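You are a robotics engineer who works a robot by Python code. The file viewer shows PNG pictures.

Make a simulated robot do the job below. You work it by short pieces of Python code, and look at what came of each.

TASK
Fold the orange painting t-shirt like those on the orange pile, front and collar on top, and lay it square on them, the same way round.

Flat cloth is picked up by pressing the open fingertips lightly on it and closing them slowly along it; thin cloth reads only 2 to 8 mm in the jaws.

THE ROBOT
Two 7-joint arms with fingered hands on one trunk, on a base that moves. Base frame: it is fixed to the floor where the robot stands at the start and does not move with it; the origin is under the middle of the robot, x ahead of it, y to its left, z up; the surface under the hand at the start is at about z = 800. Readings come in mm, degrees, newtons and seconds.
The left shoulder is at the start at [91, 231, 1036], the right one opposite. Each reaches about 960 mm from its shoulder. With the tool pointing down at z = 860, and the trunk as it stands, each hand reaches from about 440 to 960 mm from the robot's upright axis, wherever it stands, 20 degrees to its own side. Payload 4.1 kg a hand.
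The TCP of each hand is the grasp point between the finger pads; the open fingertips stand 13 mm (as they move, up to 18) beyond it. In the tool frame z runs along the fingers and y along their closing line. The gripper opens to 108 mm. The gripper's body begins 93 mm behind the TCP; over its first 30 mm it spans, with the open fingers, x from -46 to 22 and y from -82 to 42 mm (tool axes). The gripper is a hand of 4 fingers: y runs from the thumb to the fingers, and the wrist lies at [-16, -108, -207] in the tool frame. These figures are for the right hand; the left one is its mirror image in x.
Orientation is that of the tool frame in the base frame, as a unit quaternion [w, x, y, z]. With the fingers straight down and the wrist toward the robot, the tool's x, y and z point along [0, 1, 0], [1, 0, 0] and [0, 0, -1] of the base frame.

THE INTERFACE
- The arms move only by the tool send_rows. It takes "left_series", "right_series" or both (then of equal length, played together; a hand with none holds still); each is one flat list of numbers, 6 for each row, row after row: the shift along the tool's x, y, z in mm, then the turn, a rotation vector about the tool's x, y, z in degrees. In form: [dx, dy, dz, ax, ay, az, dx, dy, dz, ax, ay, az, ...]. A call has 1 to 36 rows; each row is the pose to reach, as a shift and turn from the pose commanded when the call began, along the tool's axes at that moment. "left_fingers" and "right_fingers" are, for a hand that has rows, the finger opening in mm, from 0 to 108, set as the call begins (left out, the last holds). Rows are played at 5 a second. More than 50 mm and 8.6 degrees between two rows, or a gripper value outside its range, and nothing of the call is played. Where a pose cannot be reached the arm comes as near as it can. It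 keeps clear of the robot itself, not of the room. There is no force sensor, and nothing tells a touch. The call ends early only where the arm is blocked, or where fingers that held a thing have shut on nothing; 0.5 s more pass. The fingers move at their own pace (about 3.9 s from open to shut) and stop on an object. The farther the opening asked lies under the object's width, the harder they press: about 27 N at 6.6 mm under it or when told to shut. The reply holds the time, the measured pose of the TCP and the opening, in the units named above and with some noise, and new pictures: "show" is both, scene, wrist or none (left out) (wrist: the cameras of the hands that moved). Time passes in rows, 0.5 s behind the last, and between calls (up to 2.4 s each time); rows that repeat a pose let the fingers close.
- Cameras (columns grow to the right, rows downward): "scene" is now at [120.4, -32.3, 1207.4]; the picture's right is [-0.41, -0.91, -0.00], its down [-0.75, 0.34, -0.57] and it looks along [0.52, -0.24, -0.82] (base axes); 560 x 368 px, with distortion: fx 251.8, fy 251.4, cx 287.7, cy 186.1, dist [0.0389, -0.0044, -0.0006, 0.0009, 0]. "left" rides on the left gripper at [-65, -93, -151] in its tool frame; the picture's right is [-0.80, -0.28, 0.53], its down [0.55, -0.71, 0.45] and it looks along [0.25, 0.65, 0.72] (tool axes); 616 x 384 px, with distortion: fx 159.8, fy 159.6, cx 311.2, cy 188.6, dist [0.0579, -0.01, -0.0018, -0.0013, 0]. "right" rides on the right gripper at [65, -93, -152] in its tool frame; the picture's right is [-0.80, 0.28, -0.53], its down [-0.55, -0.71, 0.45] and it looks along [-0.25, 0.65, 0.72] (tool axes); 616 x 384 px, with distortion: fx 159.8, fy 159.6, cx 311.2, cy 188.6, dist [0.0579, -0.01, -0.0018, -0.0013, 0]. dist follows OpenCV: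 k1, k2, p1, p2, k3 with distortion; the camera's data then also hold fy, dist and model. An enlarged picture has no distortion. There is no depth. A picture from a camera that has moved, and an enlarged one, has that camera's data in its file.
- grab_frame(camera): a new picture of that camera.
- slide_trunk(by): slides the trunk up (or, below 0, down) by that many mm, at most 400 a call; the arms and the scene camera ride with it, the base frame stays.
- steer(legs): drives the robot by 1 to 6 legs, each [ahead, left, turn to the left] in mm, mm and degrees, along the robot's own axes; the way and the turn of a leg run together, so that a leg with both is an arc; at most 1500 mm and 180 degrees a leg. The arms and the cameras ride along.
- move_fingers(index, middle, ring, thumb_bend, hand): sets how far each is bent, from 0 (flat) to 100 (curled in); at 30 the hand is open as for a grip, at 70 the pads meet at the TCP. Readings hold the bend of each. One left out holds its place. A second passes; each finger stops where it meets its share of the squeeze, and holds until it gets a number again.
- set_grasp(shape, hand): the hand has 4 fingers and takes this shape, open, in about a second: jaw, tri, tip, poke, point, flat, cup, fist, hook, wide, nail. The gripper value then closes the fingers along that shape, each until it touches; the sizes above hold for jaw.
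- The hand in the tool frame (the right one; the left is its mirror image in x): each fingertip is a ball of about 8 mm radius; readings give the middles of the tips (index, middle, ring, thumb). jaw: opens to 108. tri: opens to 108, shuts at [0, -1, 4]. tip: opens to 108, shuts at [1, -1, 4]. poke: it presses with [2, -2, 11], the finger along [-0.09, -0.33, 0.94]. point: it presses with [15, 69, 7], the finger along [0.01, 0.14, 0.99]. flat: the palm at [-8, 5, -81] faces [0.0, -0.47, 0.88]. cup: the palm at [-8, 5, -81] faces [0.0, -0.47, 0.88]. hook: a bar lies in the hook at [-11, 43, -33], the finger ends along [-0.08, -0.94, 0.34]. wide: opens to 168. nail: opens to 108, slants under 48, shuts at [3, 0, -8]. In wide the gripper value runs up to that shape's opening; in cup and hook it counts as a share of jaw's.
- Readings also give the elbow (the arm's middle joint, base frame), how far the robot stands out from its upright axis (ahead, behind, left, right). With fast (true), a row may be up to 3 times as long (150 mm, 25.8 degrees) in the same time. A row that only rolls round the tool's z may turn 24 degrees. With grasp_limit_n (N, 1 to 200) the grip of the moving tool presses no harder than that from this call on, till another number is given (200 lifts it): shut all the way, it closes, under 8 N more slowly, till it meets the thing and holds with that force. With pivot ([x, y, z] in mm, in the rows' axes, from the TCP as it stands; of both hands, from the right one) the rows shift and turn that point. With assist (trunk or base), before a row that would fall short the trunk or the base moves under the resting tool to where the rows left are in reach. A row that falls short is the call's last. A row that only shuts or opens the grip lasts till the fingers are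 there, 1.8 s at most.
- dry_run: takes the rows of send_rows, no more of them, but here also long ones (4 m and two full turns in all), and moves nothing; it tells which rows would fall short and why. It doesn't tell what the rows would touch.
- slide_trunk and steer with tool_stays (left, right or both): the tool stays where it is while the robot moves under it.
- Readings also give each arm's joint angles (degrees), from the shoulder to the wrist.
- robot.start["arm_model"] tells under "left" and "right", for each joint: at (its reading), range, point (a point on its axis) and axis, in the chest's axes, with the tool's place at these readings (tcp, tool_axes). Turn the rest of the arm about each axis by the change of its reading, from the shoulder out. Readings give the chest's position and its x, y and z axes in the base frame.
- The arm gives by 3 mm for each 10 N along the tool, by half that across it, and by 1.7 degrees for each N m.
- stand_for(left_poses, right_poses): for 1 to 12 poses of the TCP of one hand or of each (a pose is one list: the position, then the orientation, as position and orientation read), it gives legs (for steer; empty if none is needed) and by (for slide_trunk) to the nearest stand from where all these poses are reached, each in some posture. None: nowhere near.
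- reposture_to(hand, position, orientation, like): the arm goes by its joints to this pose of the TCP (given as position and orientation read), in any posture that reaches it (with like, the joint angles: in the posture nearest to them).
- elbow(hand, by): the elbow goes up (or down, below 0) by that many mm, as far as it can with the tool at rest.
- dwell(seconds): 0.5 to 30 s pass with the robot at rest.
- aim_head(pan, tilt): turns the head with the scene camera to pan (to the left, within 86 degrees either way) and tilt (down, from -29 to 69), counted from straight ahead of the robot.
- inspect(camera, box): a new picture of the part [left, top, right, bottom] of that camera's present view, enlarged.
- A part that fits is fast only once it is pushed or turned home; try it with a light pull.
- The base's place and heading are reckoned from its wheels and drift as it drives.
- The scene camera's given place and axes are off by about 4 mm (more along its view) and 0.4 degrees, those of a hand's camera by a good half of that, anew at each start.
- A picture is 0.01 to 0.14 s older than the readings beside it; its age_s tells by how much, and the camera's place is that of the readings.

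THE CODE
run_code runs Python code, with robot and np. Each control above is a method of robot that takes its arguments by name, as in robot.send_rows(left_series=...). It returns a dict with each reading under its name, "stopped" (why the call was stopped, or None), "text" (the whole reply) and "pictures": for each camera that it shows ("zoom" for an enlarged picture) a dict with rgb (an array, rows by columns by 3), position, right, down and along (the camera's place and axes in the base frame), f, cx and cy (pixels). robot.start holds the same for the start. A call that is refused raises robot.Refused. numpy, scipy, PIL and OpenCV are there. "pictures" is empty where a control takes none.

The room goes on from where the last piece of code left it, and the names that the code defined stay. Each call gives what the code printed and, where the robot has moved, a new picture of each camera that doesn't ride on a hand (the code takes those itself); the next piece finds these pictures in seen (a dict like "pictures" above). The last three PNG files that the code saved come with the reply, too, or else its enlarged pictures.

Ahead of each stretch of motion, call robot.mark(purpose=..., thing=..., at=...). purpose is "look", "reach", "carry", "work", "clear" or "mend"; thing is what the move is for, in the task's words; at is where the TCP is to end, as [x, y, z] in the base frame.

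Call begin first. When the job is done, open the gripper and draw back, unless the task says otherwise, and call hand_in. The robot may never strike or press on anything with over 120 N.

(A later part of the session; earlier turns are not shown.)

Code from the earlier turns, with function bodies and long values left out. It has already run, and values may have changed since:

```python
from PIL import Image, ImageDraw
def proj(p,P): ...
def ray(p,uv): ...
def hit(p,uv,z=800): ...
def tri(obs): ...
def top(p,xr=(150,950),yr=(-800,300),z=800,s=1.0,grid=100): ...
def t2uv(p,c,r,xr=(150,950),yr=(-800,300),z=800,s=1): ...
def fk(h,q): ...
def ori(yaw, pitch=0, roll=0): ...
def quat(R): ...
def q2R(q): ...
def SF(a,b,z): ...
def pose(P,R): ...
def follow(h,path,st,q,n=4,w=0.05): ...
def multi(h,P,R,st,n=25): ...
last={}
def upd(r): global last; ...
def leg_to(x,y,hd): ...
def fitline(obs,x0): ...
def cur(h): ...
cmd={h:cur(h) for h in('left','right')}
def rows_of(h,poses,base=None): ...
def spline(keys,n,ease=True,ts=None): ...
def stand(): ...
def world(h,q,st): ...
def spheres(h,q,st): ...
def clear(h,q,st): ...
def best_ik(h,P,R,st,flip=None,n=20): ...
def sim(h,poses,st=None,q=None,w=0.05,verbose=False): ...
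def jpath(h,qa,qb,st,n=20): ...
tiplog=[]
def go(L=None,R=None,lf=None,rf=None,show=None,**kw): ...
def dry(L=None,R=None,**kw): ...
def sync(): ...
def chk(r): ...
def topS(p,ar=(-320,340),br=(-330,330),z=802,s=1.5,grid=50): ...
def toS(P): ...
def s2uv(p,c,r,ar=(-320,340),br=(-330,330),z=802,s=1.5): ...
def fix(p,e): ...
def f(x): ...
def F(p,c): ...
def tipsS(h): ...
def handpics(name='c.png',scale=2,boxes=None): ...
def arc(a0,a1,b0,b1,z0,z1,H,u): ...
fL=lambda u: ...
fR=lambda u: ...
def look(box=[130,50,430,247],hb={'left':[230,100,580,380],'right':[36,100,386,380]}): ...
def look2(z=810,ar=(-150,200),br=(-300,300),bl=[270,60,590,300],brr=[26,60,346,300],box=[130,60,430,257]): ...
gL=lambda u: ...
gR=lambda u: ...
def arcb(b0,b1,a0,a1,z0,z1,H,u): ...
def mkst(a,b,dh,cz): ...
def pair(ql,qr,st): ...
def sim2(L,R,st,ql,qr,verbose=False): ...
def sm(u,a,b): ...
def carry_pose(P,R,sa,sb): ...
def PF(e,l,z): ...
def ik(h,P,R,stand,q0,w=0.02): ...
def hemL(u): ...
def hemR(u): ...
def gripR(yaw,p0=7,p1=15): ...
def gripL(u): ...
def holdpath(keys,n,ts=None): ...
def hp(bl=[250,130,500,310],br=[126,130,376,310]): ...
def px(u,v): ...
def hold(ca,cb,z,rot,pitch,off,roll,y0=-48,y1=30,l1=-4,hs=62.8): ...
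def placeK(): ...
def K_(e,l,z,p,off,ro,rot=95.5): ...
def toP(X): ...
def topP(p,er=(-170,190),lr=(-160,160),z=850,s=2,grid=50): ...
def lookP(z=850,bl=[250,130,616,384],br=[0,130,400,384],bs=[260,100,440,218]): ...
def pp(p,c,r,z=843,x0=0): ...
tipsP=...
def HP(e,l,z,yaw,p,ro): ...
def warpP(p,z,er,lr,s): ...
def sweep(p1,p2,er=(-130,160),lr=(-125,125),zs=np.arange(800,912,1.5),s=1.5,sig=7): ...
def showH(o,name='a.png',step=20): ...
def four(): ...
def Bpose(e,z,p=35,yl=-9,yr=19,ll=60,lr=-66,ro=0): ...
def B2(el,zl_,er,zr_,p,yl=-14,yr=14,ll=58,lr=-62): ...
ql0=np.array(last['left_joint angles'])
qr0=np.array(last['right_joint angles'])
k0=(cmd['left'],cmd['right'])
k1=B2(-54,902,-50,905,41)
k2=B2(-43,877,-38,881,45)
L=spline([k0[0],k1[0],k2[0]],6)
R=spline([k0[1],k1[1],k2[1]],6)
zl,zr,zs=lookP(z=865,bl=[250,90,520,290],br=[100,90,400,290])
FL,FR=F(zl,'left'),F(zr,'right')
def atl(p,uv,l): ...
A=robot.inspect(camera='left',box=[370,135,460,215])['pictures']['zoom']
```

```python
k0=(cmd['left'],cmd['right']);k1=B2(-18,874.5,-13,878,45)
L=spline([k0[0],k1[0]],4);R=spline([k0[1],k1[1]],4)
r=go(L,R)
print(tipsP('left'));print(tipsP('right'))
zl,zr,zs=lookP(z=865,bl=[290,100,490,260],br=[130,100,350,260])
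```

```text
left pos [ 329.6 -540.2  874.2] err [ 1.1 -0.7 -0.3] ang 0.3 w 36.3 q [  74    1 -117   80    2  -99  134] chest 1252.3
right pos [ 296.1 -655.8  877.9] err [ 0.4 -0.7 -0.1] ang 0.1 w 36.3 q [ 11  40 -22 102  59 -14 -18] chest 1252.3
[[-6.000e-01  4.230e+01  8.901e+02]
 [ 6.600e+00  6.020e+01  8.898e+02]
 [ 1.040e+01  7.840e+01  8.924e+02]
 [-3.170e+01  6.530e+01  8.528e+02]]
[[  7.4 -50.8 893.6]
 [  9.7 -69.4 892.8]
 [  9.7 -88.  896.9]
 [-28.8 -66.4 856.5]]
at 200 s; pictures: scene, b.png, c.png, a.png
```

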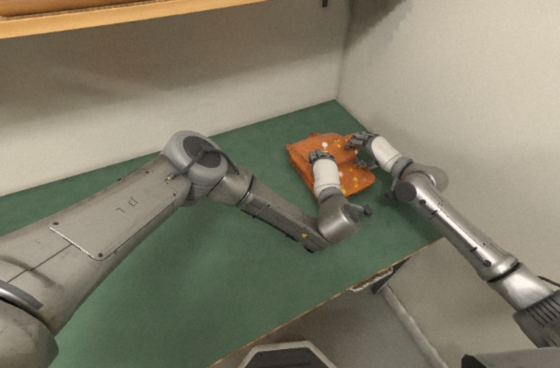

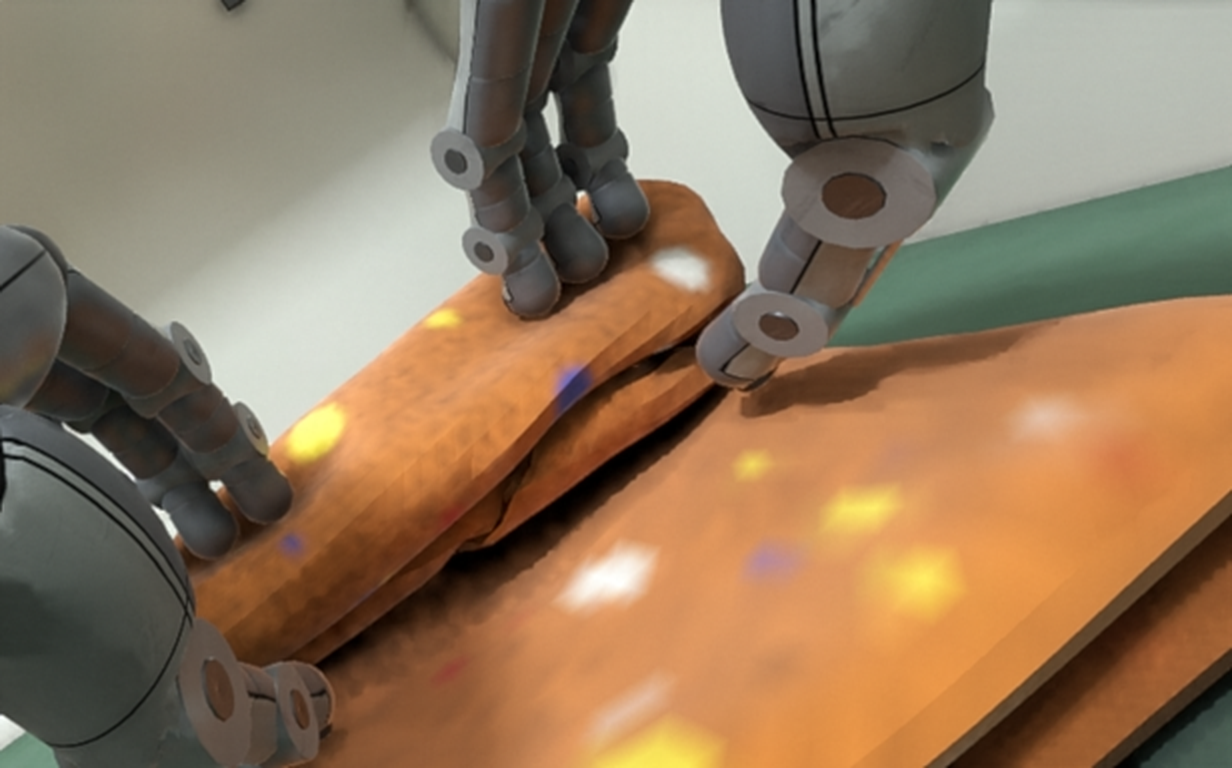

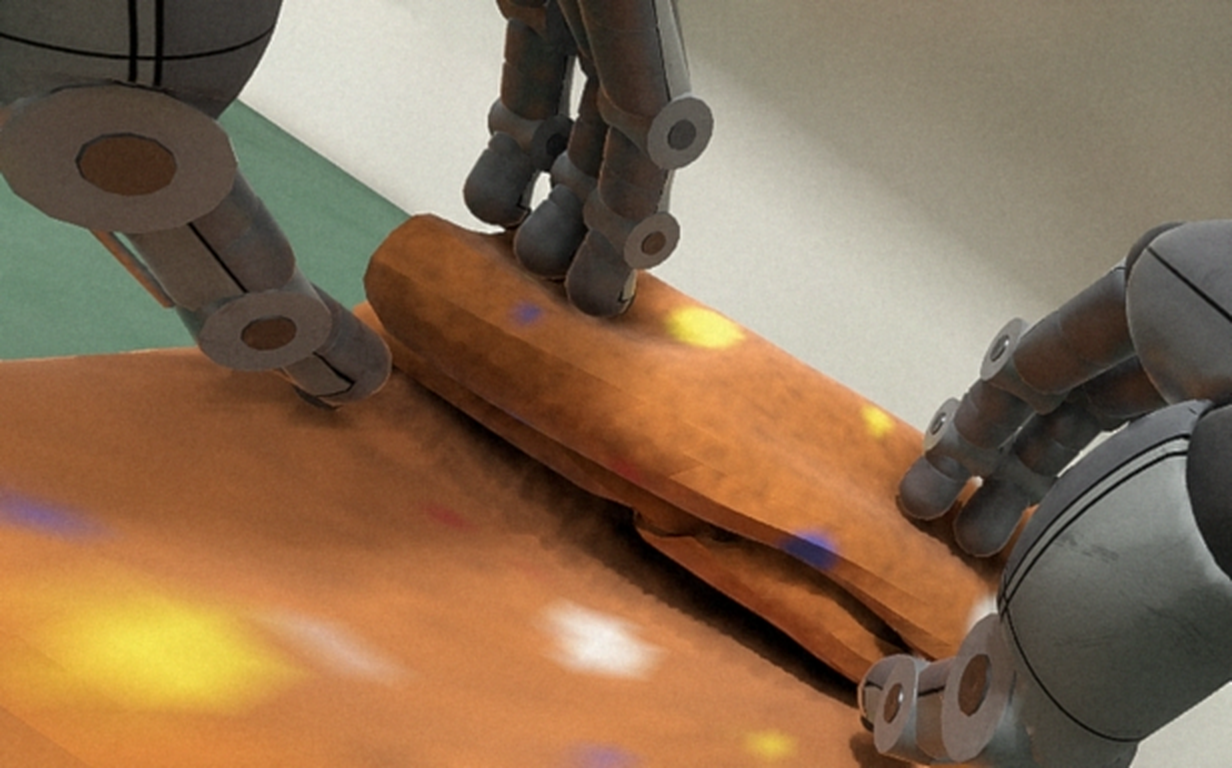

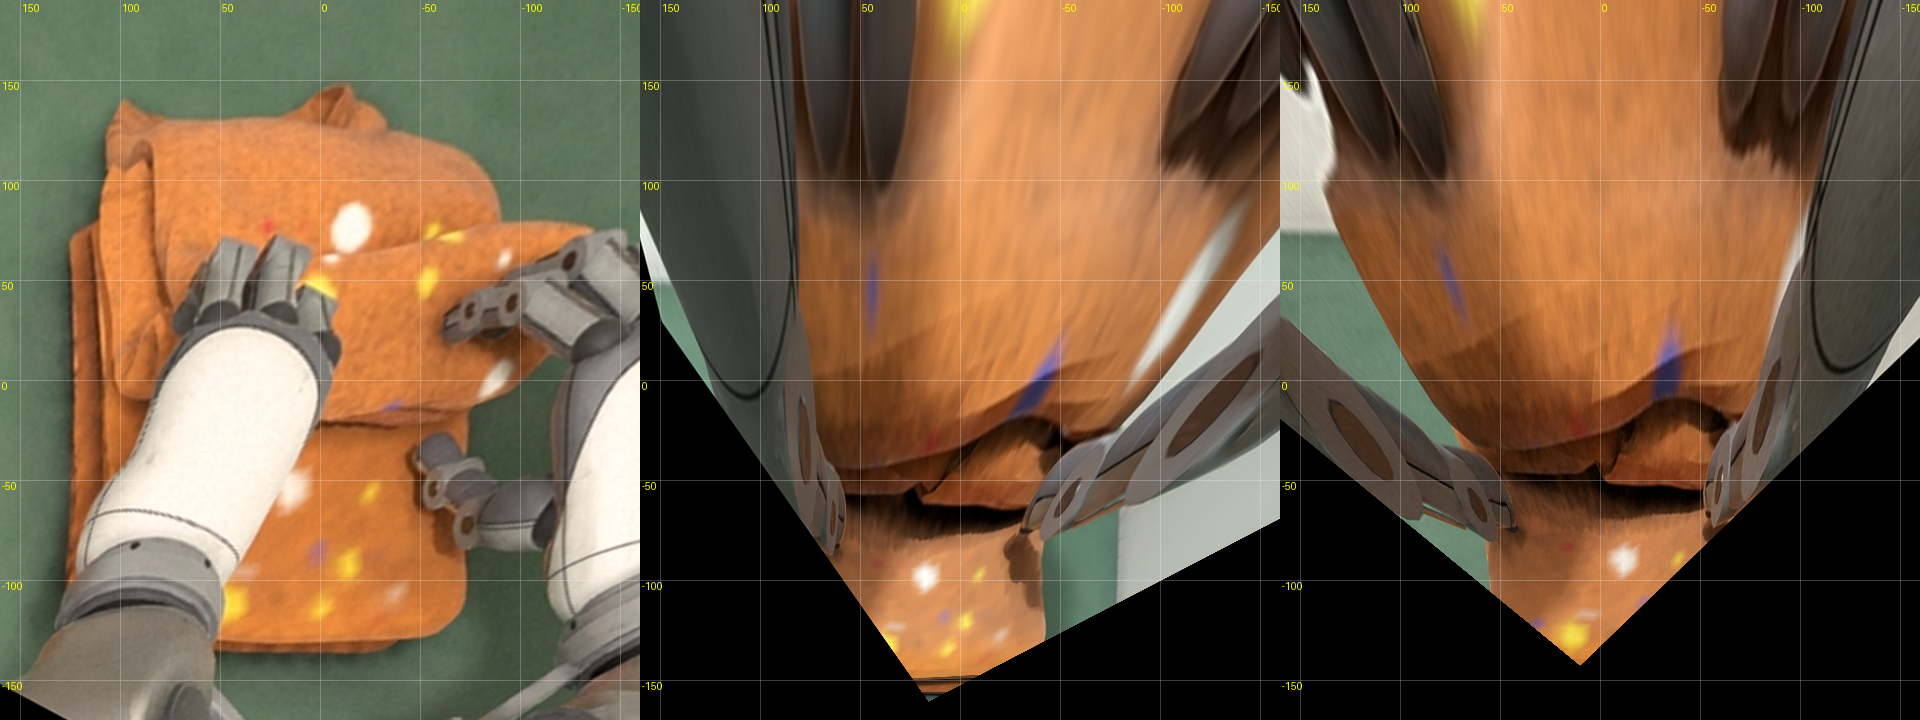

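```python
k0=(cmd['left'],cmd['right']);k1=B2(-21,876,-15,878.5,45)
L=spline([k0[0],k1[0]],7,False);R=spline([k0[1],k1[1]],7,False)
r=go(L,R,lf=0,rf=0)
print(tipsP('left'));print(tipsP('right'))
zl,zr,zs=lookP(z=865,bl=[290,100,490,260],br=[130,100,350,260])
```

```text
left pos [ 326.2 -539.6  875.2] err [ 0.6 -1.  -0.8] ang 0.2 w 0.0 q [  74    0 -117   80    2  -99  134] chest 1252.3
right pos [ 293.4 -655.1  878.9] err [-0.4 -0.7  0.4] ang 0.1 w 0.0 q [ 10  40 -21 103  59 -14 -18] chest 1252.3
[[-17.3  45.7 874.5]
 [ -8.5  60.3 876.4]
 [-10.5  83.7 875.6]
 [-25.6  58.1 863.4]]
[[-12.3 -52.3 877.6]
 [ -9.2 -71.4 876.6]
 [-11.1 -90.5 877.4]
 [-19.7 -62.4 869.3]]
at 205 s; pictures: scene, b.png, c.png, a.png
```

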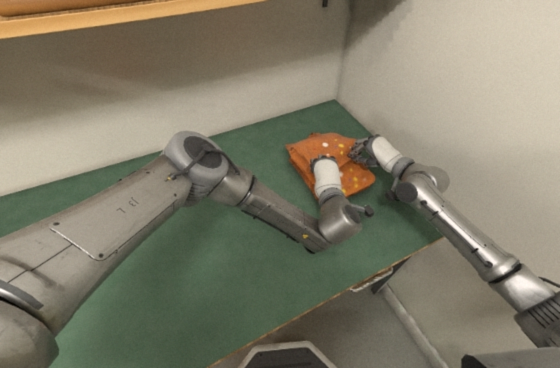

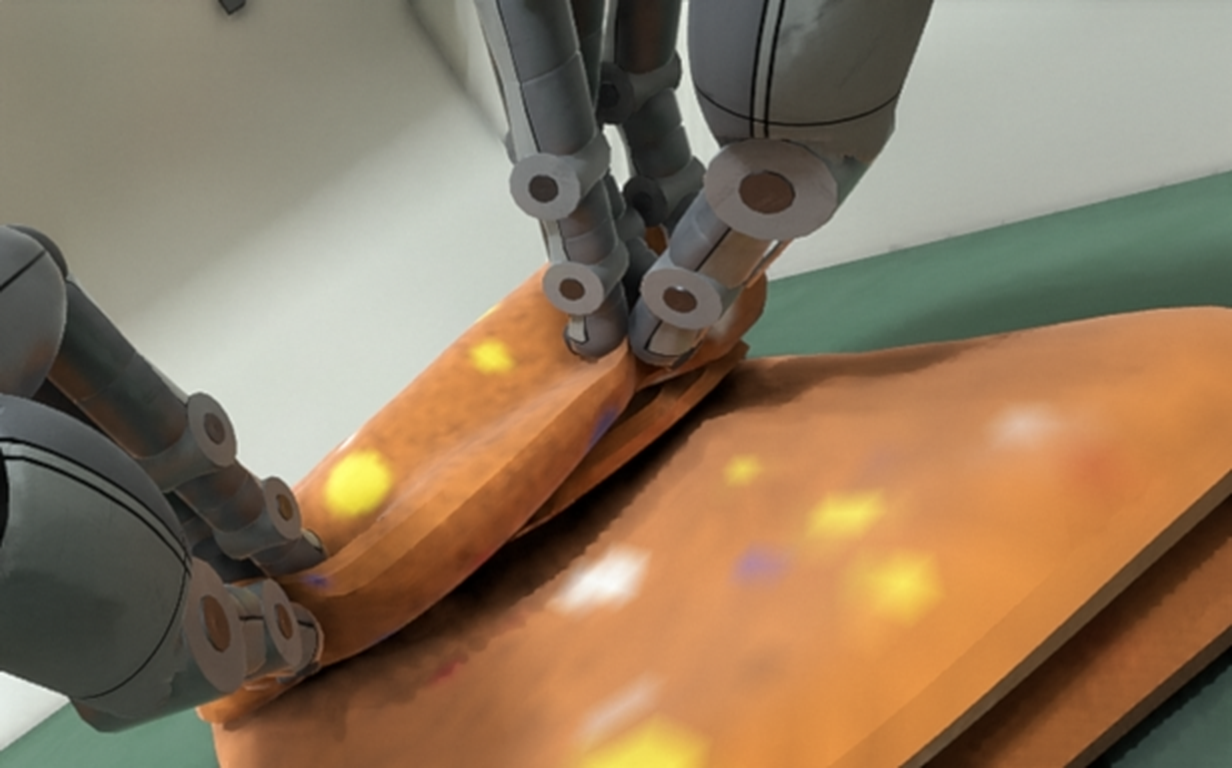

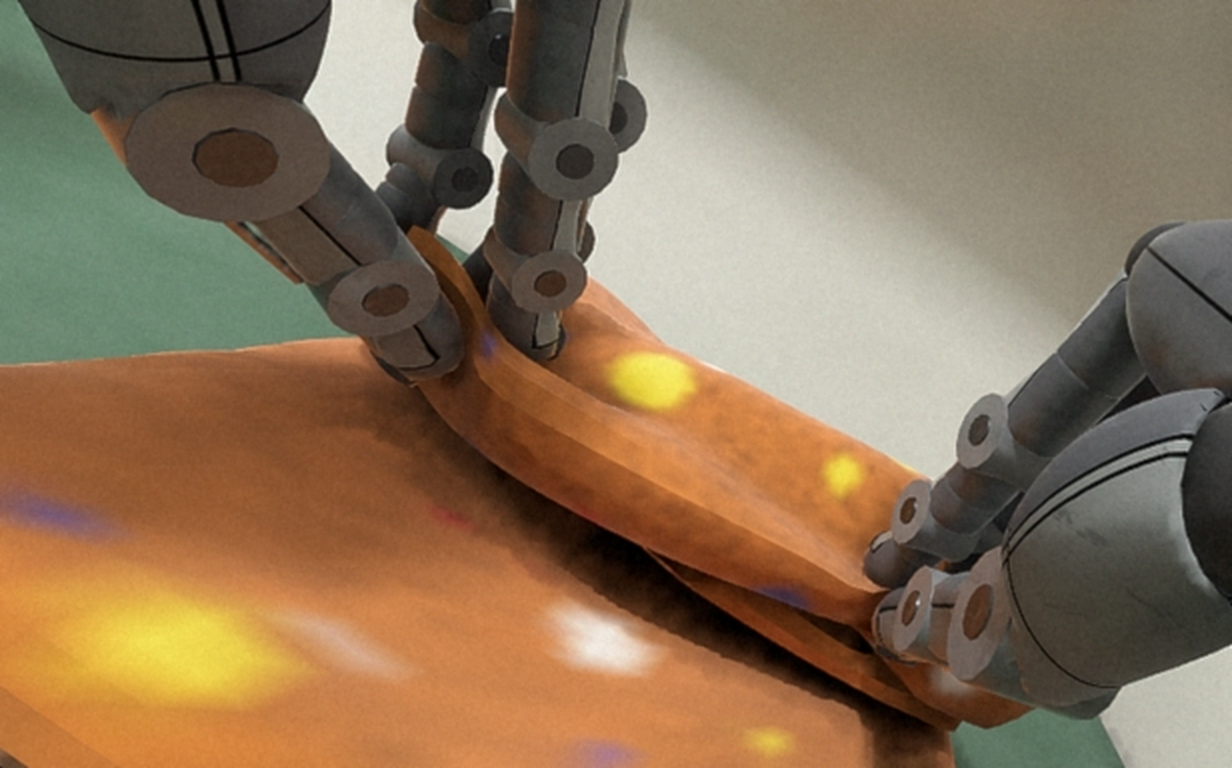

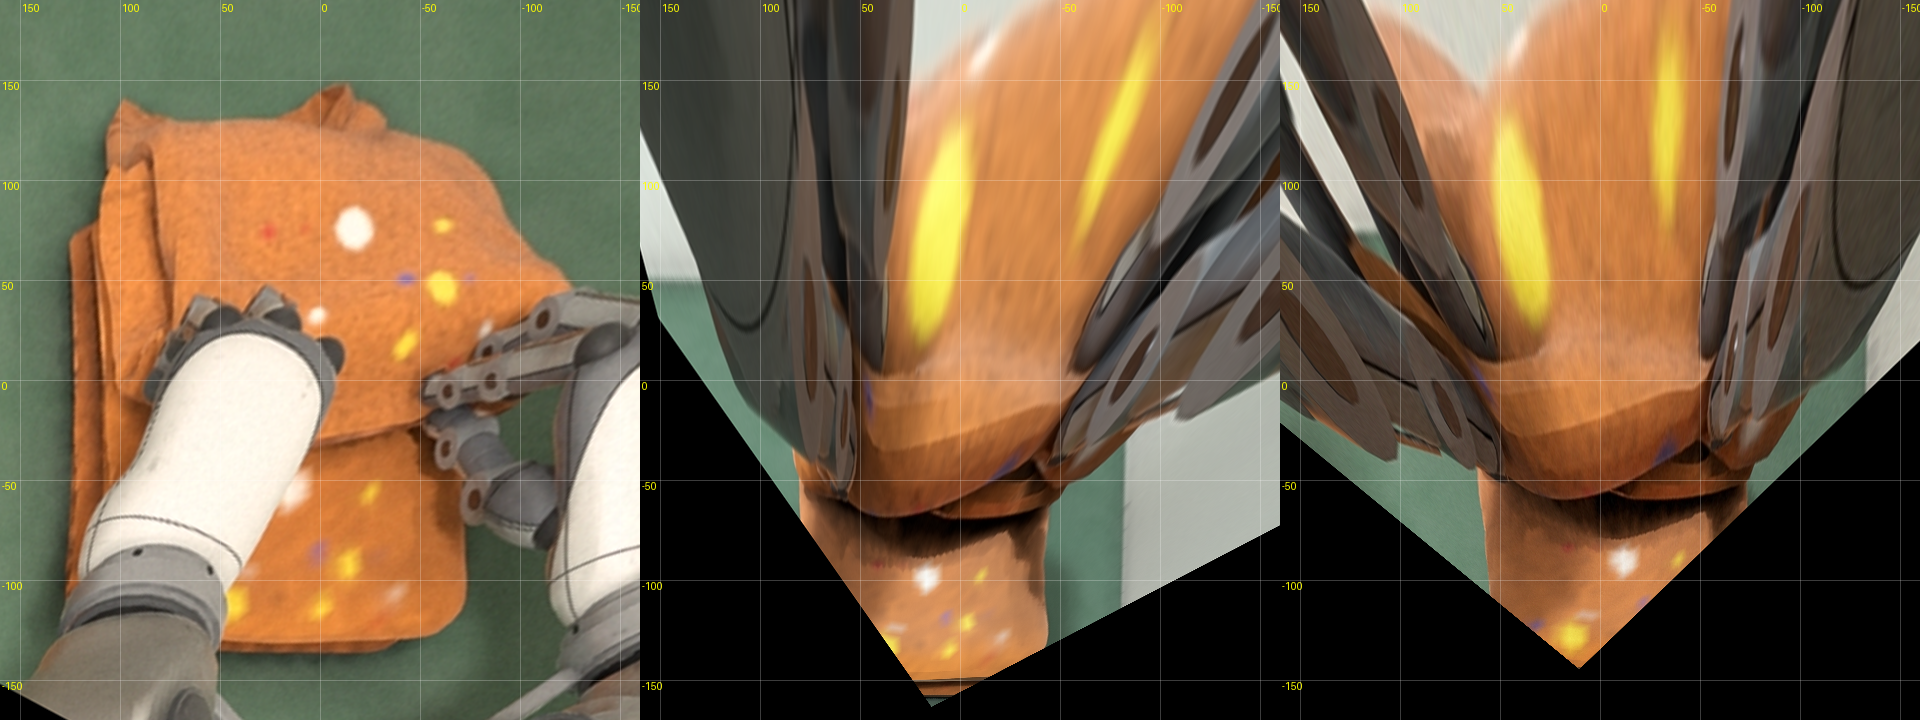

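```python
A=robot.inspect(camera='left',box=[370,135,440,195])['pictures']['zoom'];Image.fromarray(A['rgb']).resize((1232,768),Image.LANCZOS).save('b.png')
B=robot.inspect(camera='right',box=[270,195,340,260])['pictures']['zoom'];Image.fromarray(B['rgb']).resize((1232,768),Image.LANCZOS).save('c.png')
C=robot.inspect(camera='scene',box=[330,130,390,175])['pictures']['zoom'];Image.fromarray(C['rgb']).resize((1120,736),Image.LANCZOS).save('d.png')
print(last['left_fingertips'],last['right_fingertips'])
print([t for t in tiplog if t[1]<6][-12:])
```

```text
[[-9.9, 4.1, 5.1], [6.8, 7.9, 6.2], [28.2, 0.5, -0.1], [-0.9, -12.2, 4.5]] [[9.9, 2.2, 4.1], [-9.4, 1.7, 4.9], [-28.0, -1.0, 1.0], [1.0, -9.9, 3.7]]
[('left', 0.0, [[-8.2, 0.6, 3.3], [6.6, 1.1, 5.6], [27.7, -0.2, 1.3], [0.2, -15.5, 3.3]]), ('right', 0.0, [[8.8, 3.3, 4.0], [-6.5, 5.8, 5.2], [-27.3, 1.5, 1.8], [0.1, -12.3, 4.7]]), ('left', 0.0, [[-8.8, 1.8, 3.3], [6.9, 4.7, 6.4], [27.8, -0.5, 0.2], [-0.8, -5.9, 3.8]]), ('right', 0.0, [[8.5, 2.3, 4.8], [-11.4, 0.1, 4.3], [-27.9, 0.0, 0.6], [0.6, -10.0, 3.8]]), ('left', 0.0, [[-8.8, 1.8, 3.3], [6.9, 4.7, 6.4], [27.8, -0.5, 0.2], [-0.8, -5.9, 3.8]]), ('right', 0.0, [[8.5, 2.3, 4.8], [-11.4, 0.1, 4.3], [-27.9, 0.0, 0.6], [0.6, -10.0, 3.8]]), ('left', 0.0, [[-8.8, 1.8, 3.3], [6.9, 4.7, 6.4], [27.8, -0.5, 0.2], [-0.8, -5.9, 3.8]]), ('right', 0.0, [[10.4, 3.4, 4.9], [-11.4, 0.1, 4.3], [-27.9, 0.0, 0.6], [0.7, -8.8, 4.3]]), ('left', 0.0, [[-8.8, 1.8, 3.3], [6.9, 4.7, 6.4], [27.8, -0.5, 0.2], [-0.8, -5.9, 3.8]]), ('right', 0.0, [[10.4, 3.4, 4.9], [-11.4, 0.1, 4.3], [-27.9, 0.0, 0.6], [0.7, -8.8, 4.3]]), ('left', 0.0, [[-9.9, 4.1, 5.1], [6.8, 7.9, 6.2], [28.2, 0.5, -0.1], [-0.9, -12.2, 4.5]]), ('right', 0.0, [[9.9, 2.2, 4.1], [-9.4, 1.7, 4.9], [-28.0, -1.0, 1.0], [1.0, -9.9, 3.7]])]
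at 209 s; pictures: b.png, c.png, d.png
```

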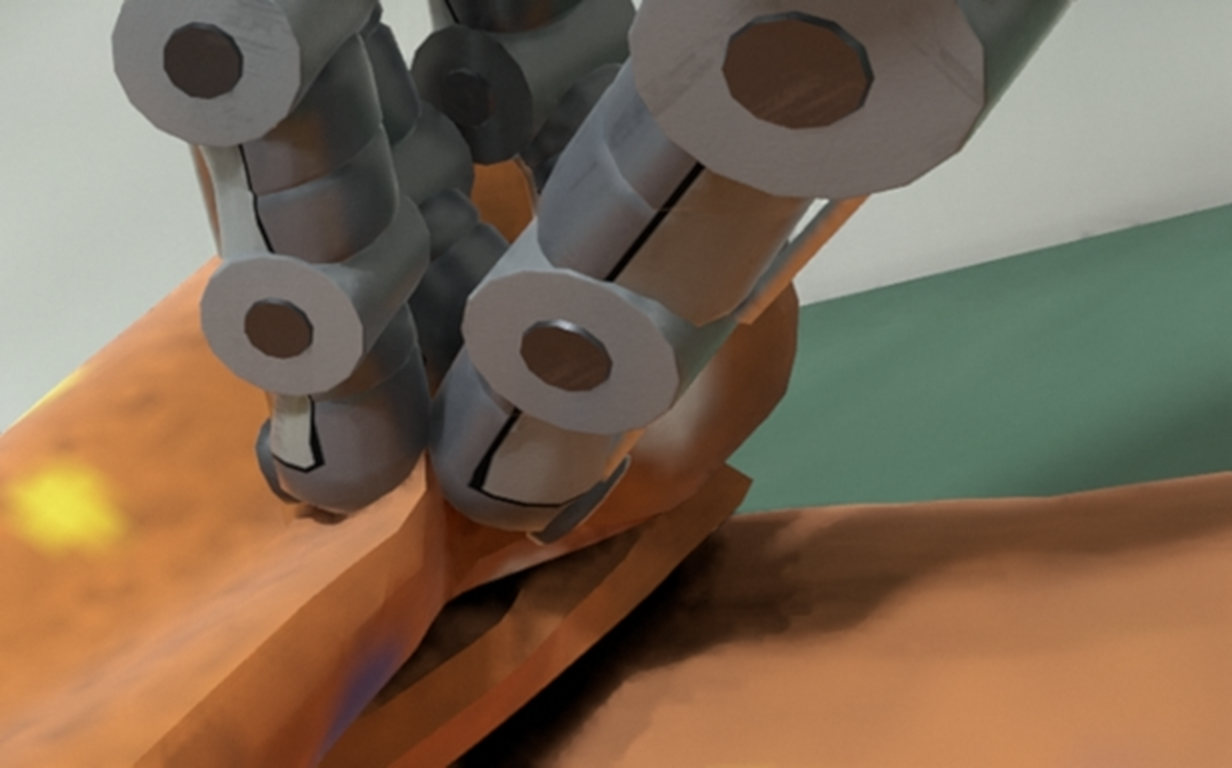

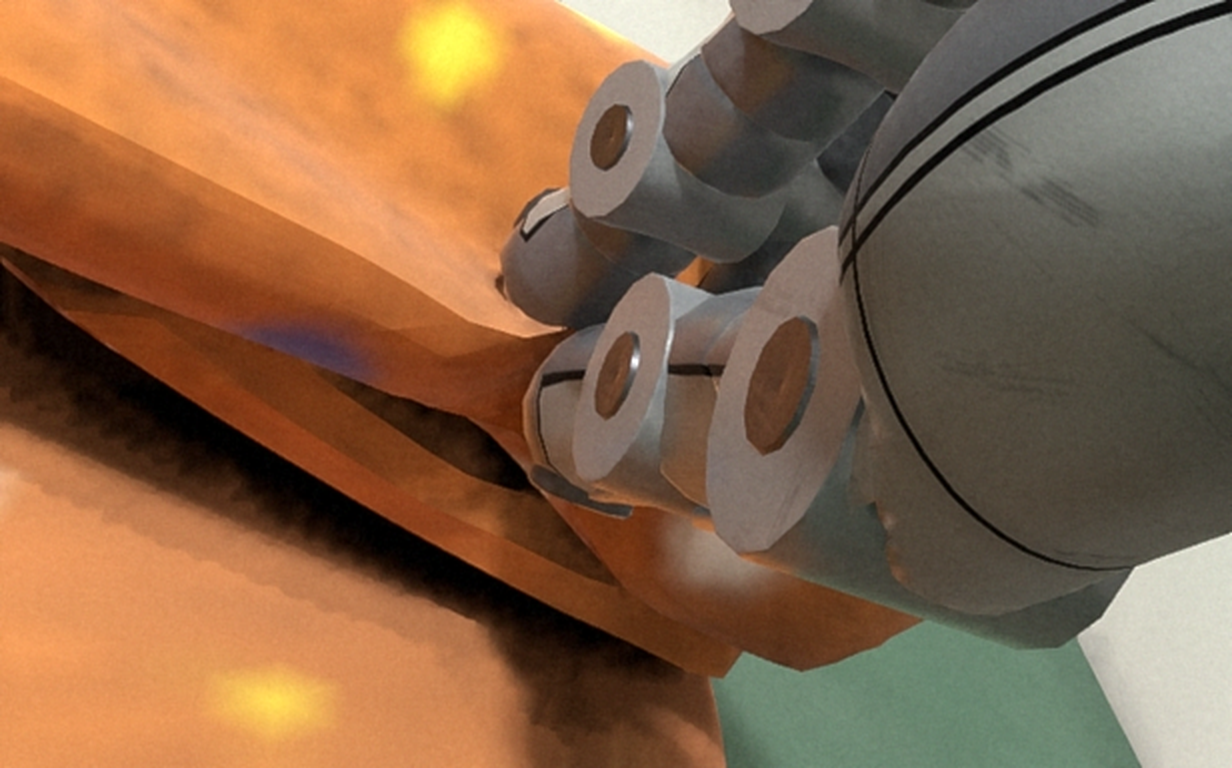

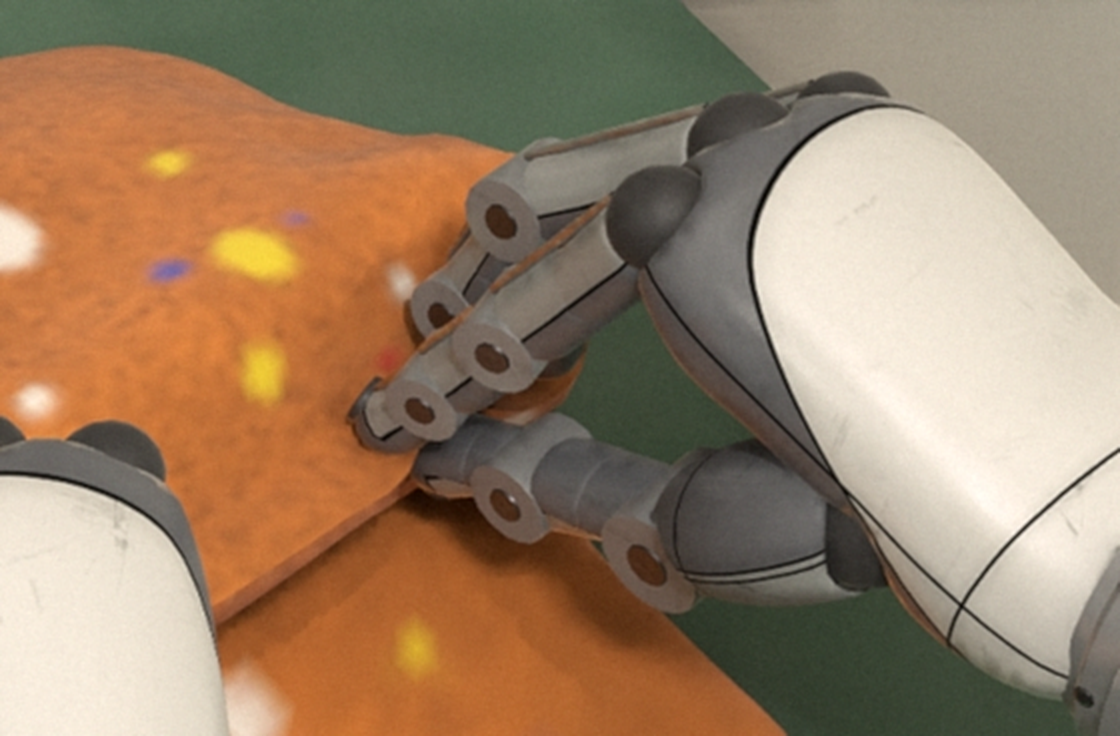

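```python
robot.mark(purpose='mend',thing='orange painting t-shirt: draw the fold back to the near edge of the pile',at=PF(-105,60,862).round().tolist())
k0=(cmd['left'],cmd['right']);k1=B2(-50,886,-47,888,45,ll=60,lr=-61)
L=spline([k0[0],k1[0]],5);R=spline([k0[1],k1[1]],5)
r=go(L,R)
print(tipsP('left'));print(tipsP('right'))
zl,zr,zs=lookP(z=865,bl=[290,100,490,260],br=[130,100,350,260])
```

```text
Traceback (most recent call last):
  File "code94", line 1, in <module>
    robot.mark(purpose='mend',thing='orange painting t-shirt: draw the fold back to the near edge of the pile',at=PF(-105,60,862).round().tolist())
                                                                                                                  ~~^^^^^^^^^^^^^
  File "code39", line 8, in PF
    t=np.radians(EA);return SF(PC[0]+e*np.cos(t)-l*np.sin(t),PC[1]+e*np.sin(t)+l*np.cos(t),z)
                            ~~^^^^^^^^^^^^^^^^^^^^^^^^^^^^^^^^^^^^^^^^^^^^^^^^^^^^^^^^^^^^^^^
  File "code4", line 32, in SF
    t=np.radians(TH);return C+a*np.array([np.cos(t),np.sin(t),0])+b*np.array([-np.sin(t),np.cos(t),0])+np.array([0,0,z])
                            ~^~~~~~~~~~~~~~~~~~~~~~~~~~~~~~~~~~~~
TypeError: unsupported operand type(s) for +: 'dict' and 'float'
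at 209 s; pictures: none, as the robot has not moved
```

```python
C=np.zeros(3)
C=cmd['left'][0]-PF(-21,58,876);C[2]=round(C[2],6)
print(C, toP(cmd['right'][0]).round(2))
assert np.allclose(toP(cmd['right'][0]),[-15,-62,878.5],atol=0.01)
robot.mark(purpose='mend',thing='fold of the orange painting t-shirt (draw back)',at=PF(-105,60,862).round().tolist())
k0=(cmd['left'],cmd['right']);k1=B2(-50,886,-47,888,45,ll=60,lr=-61)
L=spline([k0[0],k1[0]],5);R=spline([k0[1],k1[1]],5)
r=go(L,R)
print(tipsP('left'));print(tipsP('right'))
zl,zr,zs=lookP(z=865,bl=[290,100,490,260],br=[130,100,350,260])
```

```text
[ 489.  -177.5    0. ] [-15.  -62.  878.5]
left pos [ 298.7 -528.6  885.7] err [-0.  -1.  -0.3] ang 0.3 w 0.0 q [  74    0 -115   84    1 -104  132] chest 1252.3
right pos [ 263.7 -644.1  888.1] err [-0.1 -0.6  0.1] ang 0.1 w 0.0 q [  6  42 -19 108  58 -15 -16] chest 1252.3
[[-46.8  47.6 885. ]
 [-38.   62.2 886.8]
 [-40.1  85.6 886. ]
 [-55.2  60.  873.9]]
[[-43.9 -51.2 886.8]
 [-40.9 -70.2 885.8]
 [-42.8 -89.3 886.6]
 [-51.4 -61.2 878.5]]
at 211 s; pictures: scene, b.png, c.png, a.png
```

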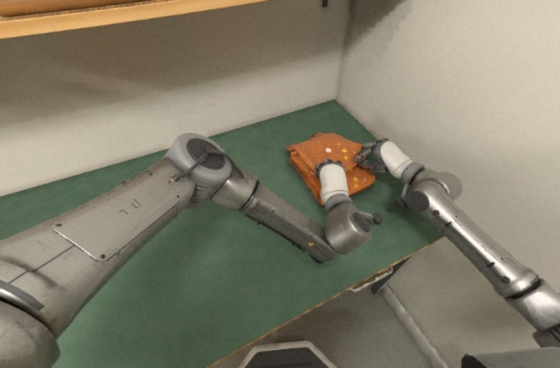

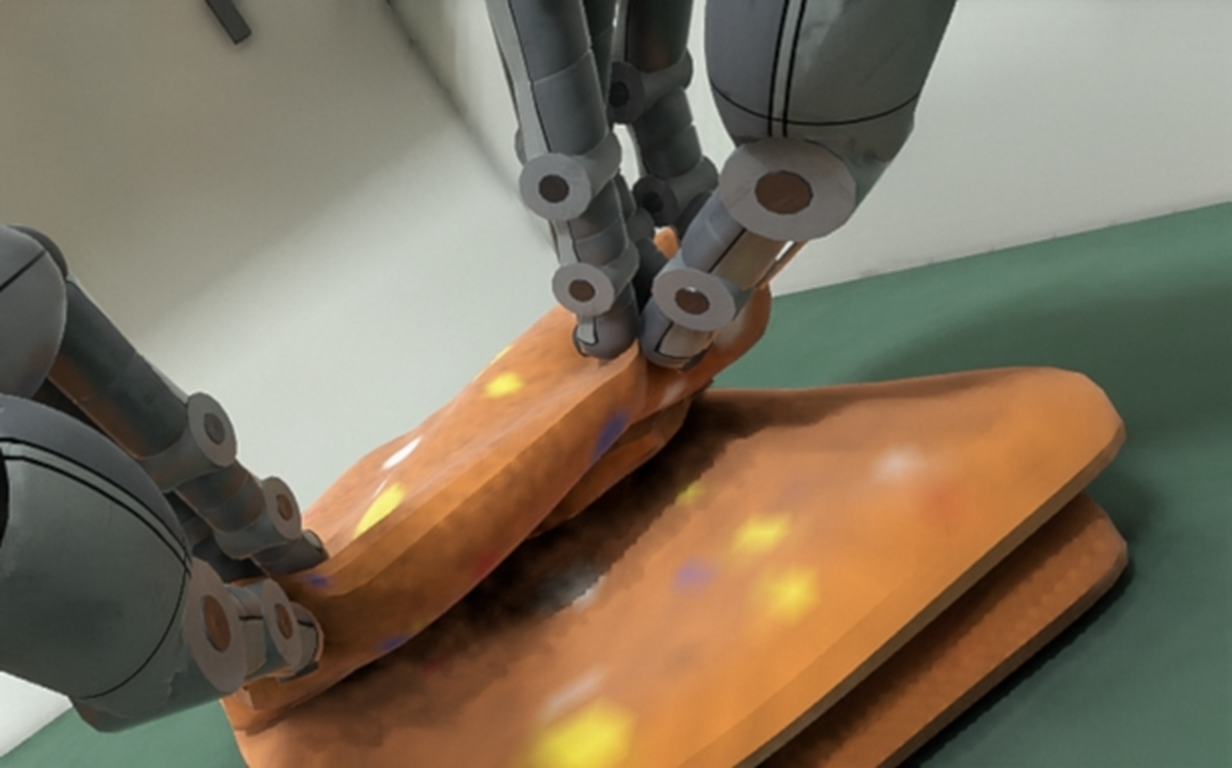

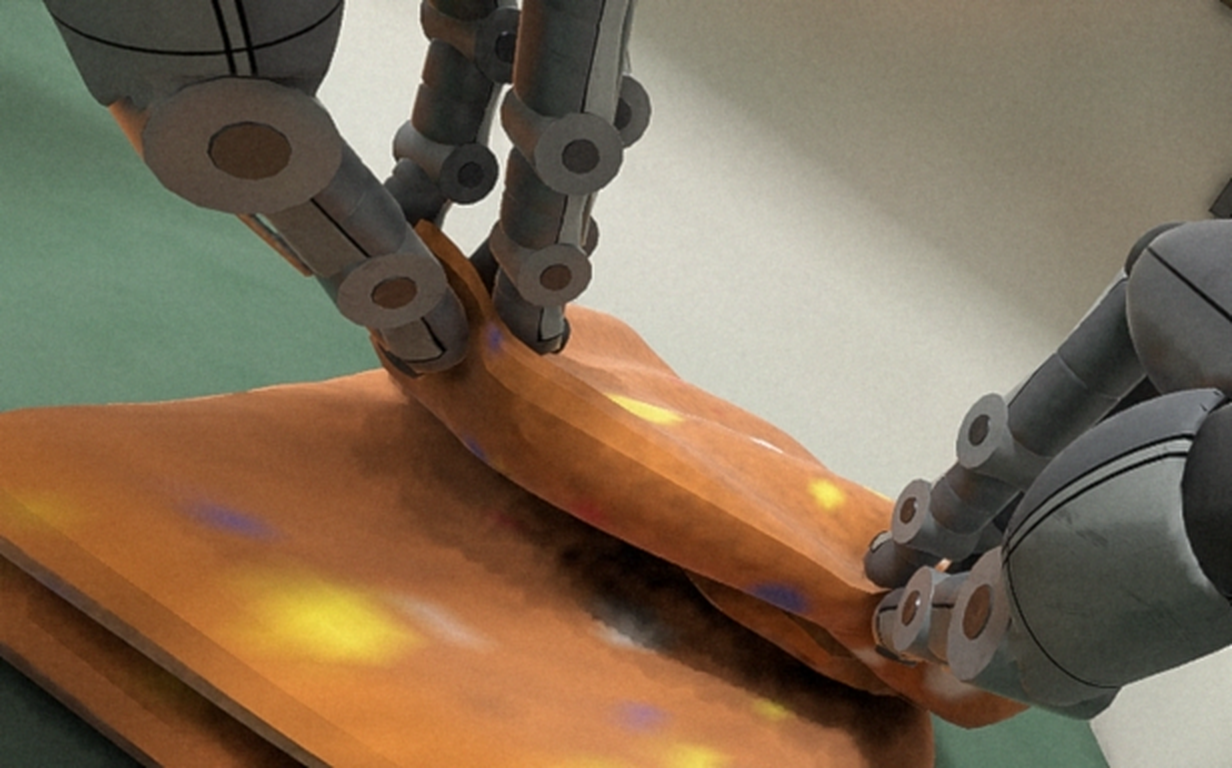

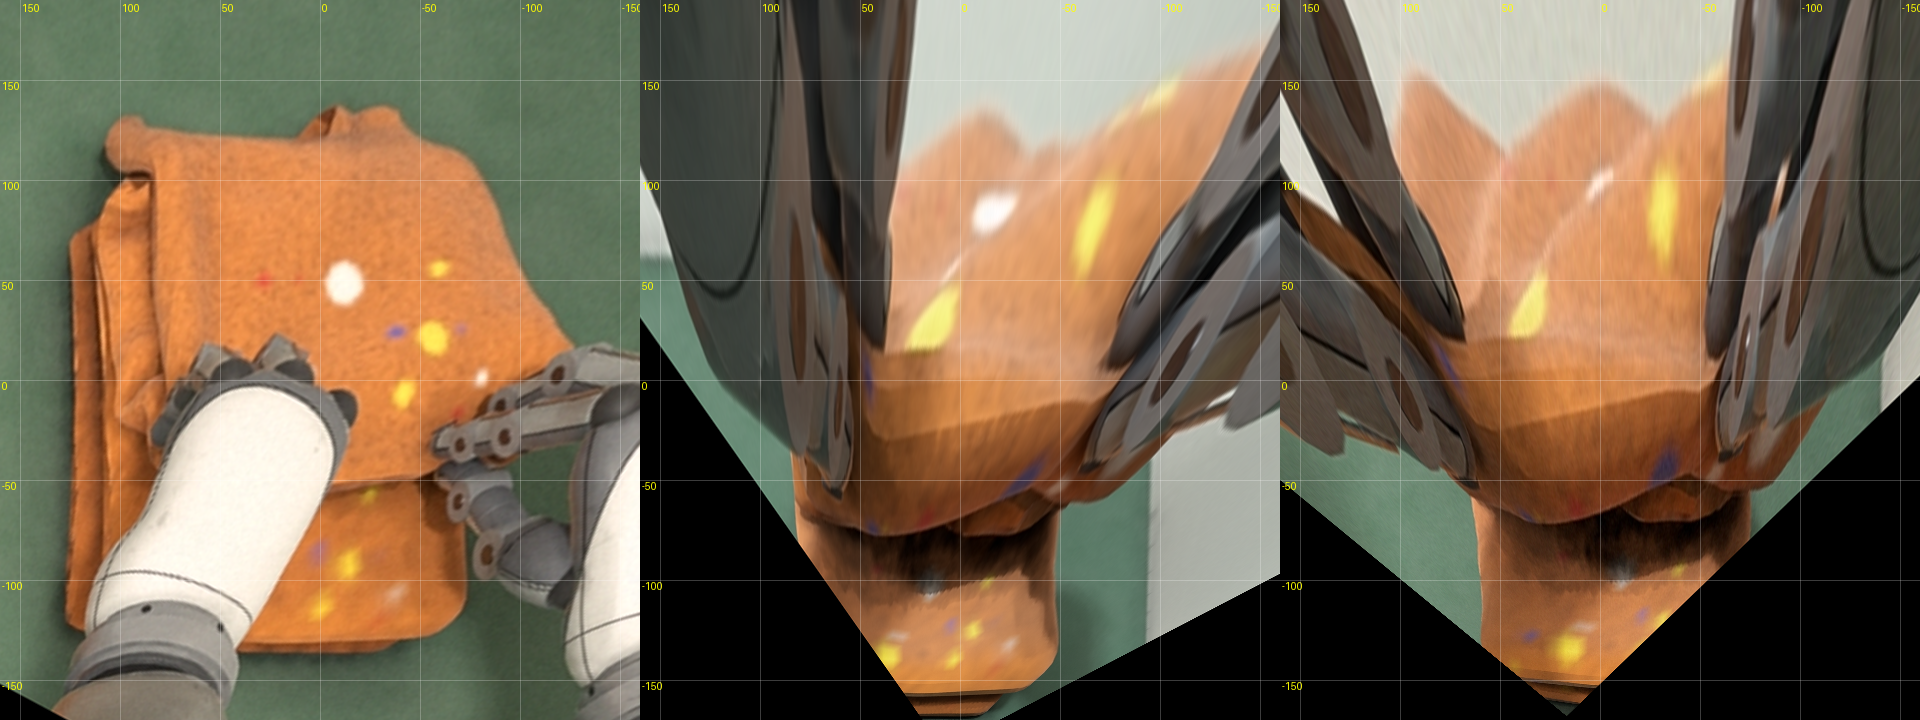

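```python
k0=(cmd['left'],cmd['right']);k1=B2(-92,882,-90,884,44,ll=62,lr=-59)
L=spline([k0[0],k1[0]],7);R=spline([k0[1],k1[1]],7)
r=go(L,R)
print(tipsP('left'));print(tipsP('right'))
zl,zr,zs=lookP(z=860,bl=[290,100,490,260],br=[130,100,350,260])
Z=robot.inspect(camera='scene',box=[275,120,395,205])['pictures']['zoom'];Image.fromarray(Z['rgb']).resize((1120,736),Image.LANCZOS).save('d.png')
```

```text
left pos [ 260.1 -513.1  881.7] err [ 0.7 -0.5 -0.3] ang 0.4 w 0.0 q [  67   -2 -110   84   -6 -108  125] chest 1251.7
right pos [ 223.6 -628.7  884.1] err [ 0.1 -0.5  0.1] ang 0.3 w 0.0 q [  0  44 -17 113  57 -15 -16] chest 1251.7
[[-88.4  50.2 880.9]
 [-79.5  64.8 882.8]
 [-81.6  88.2 882.1]
 [-96.8  62.7 870. ]]
[[-86.8 -49.1 882.7]
 [-83.8 -68.1 881.8]
 [-85.8 -87.2 882.7]
 [-94.4 -59.2 874.6]]
at 216 s; pictures: scene, c.png, a.png, d.png
```

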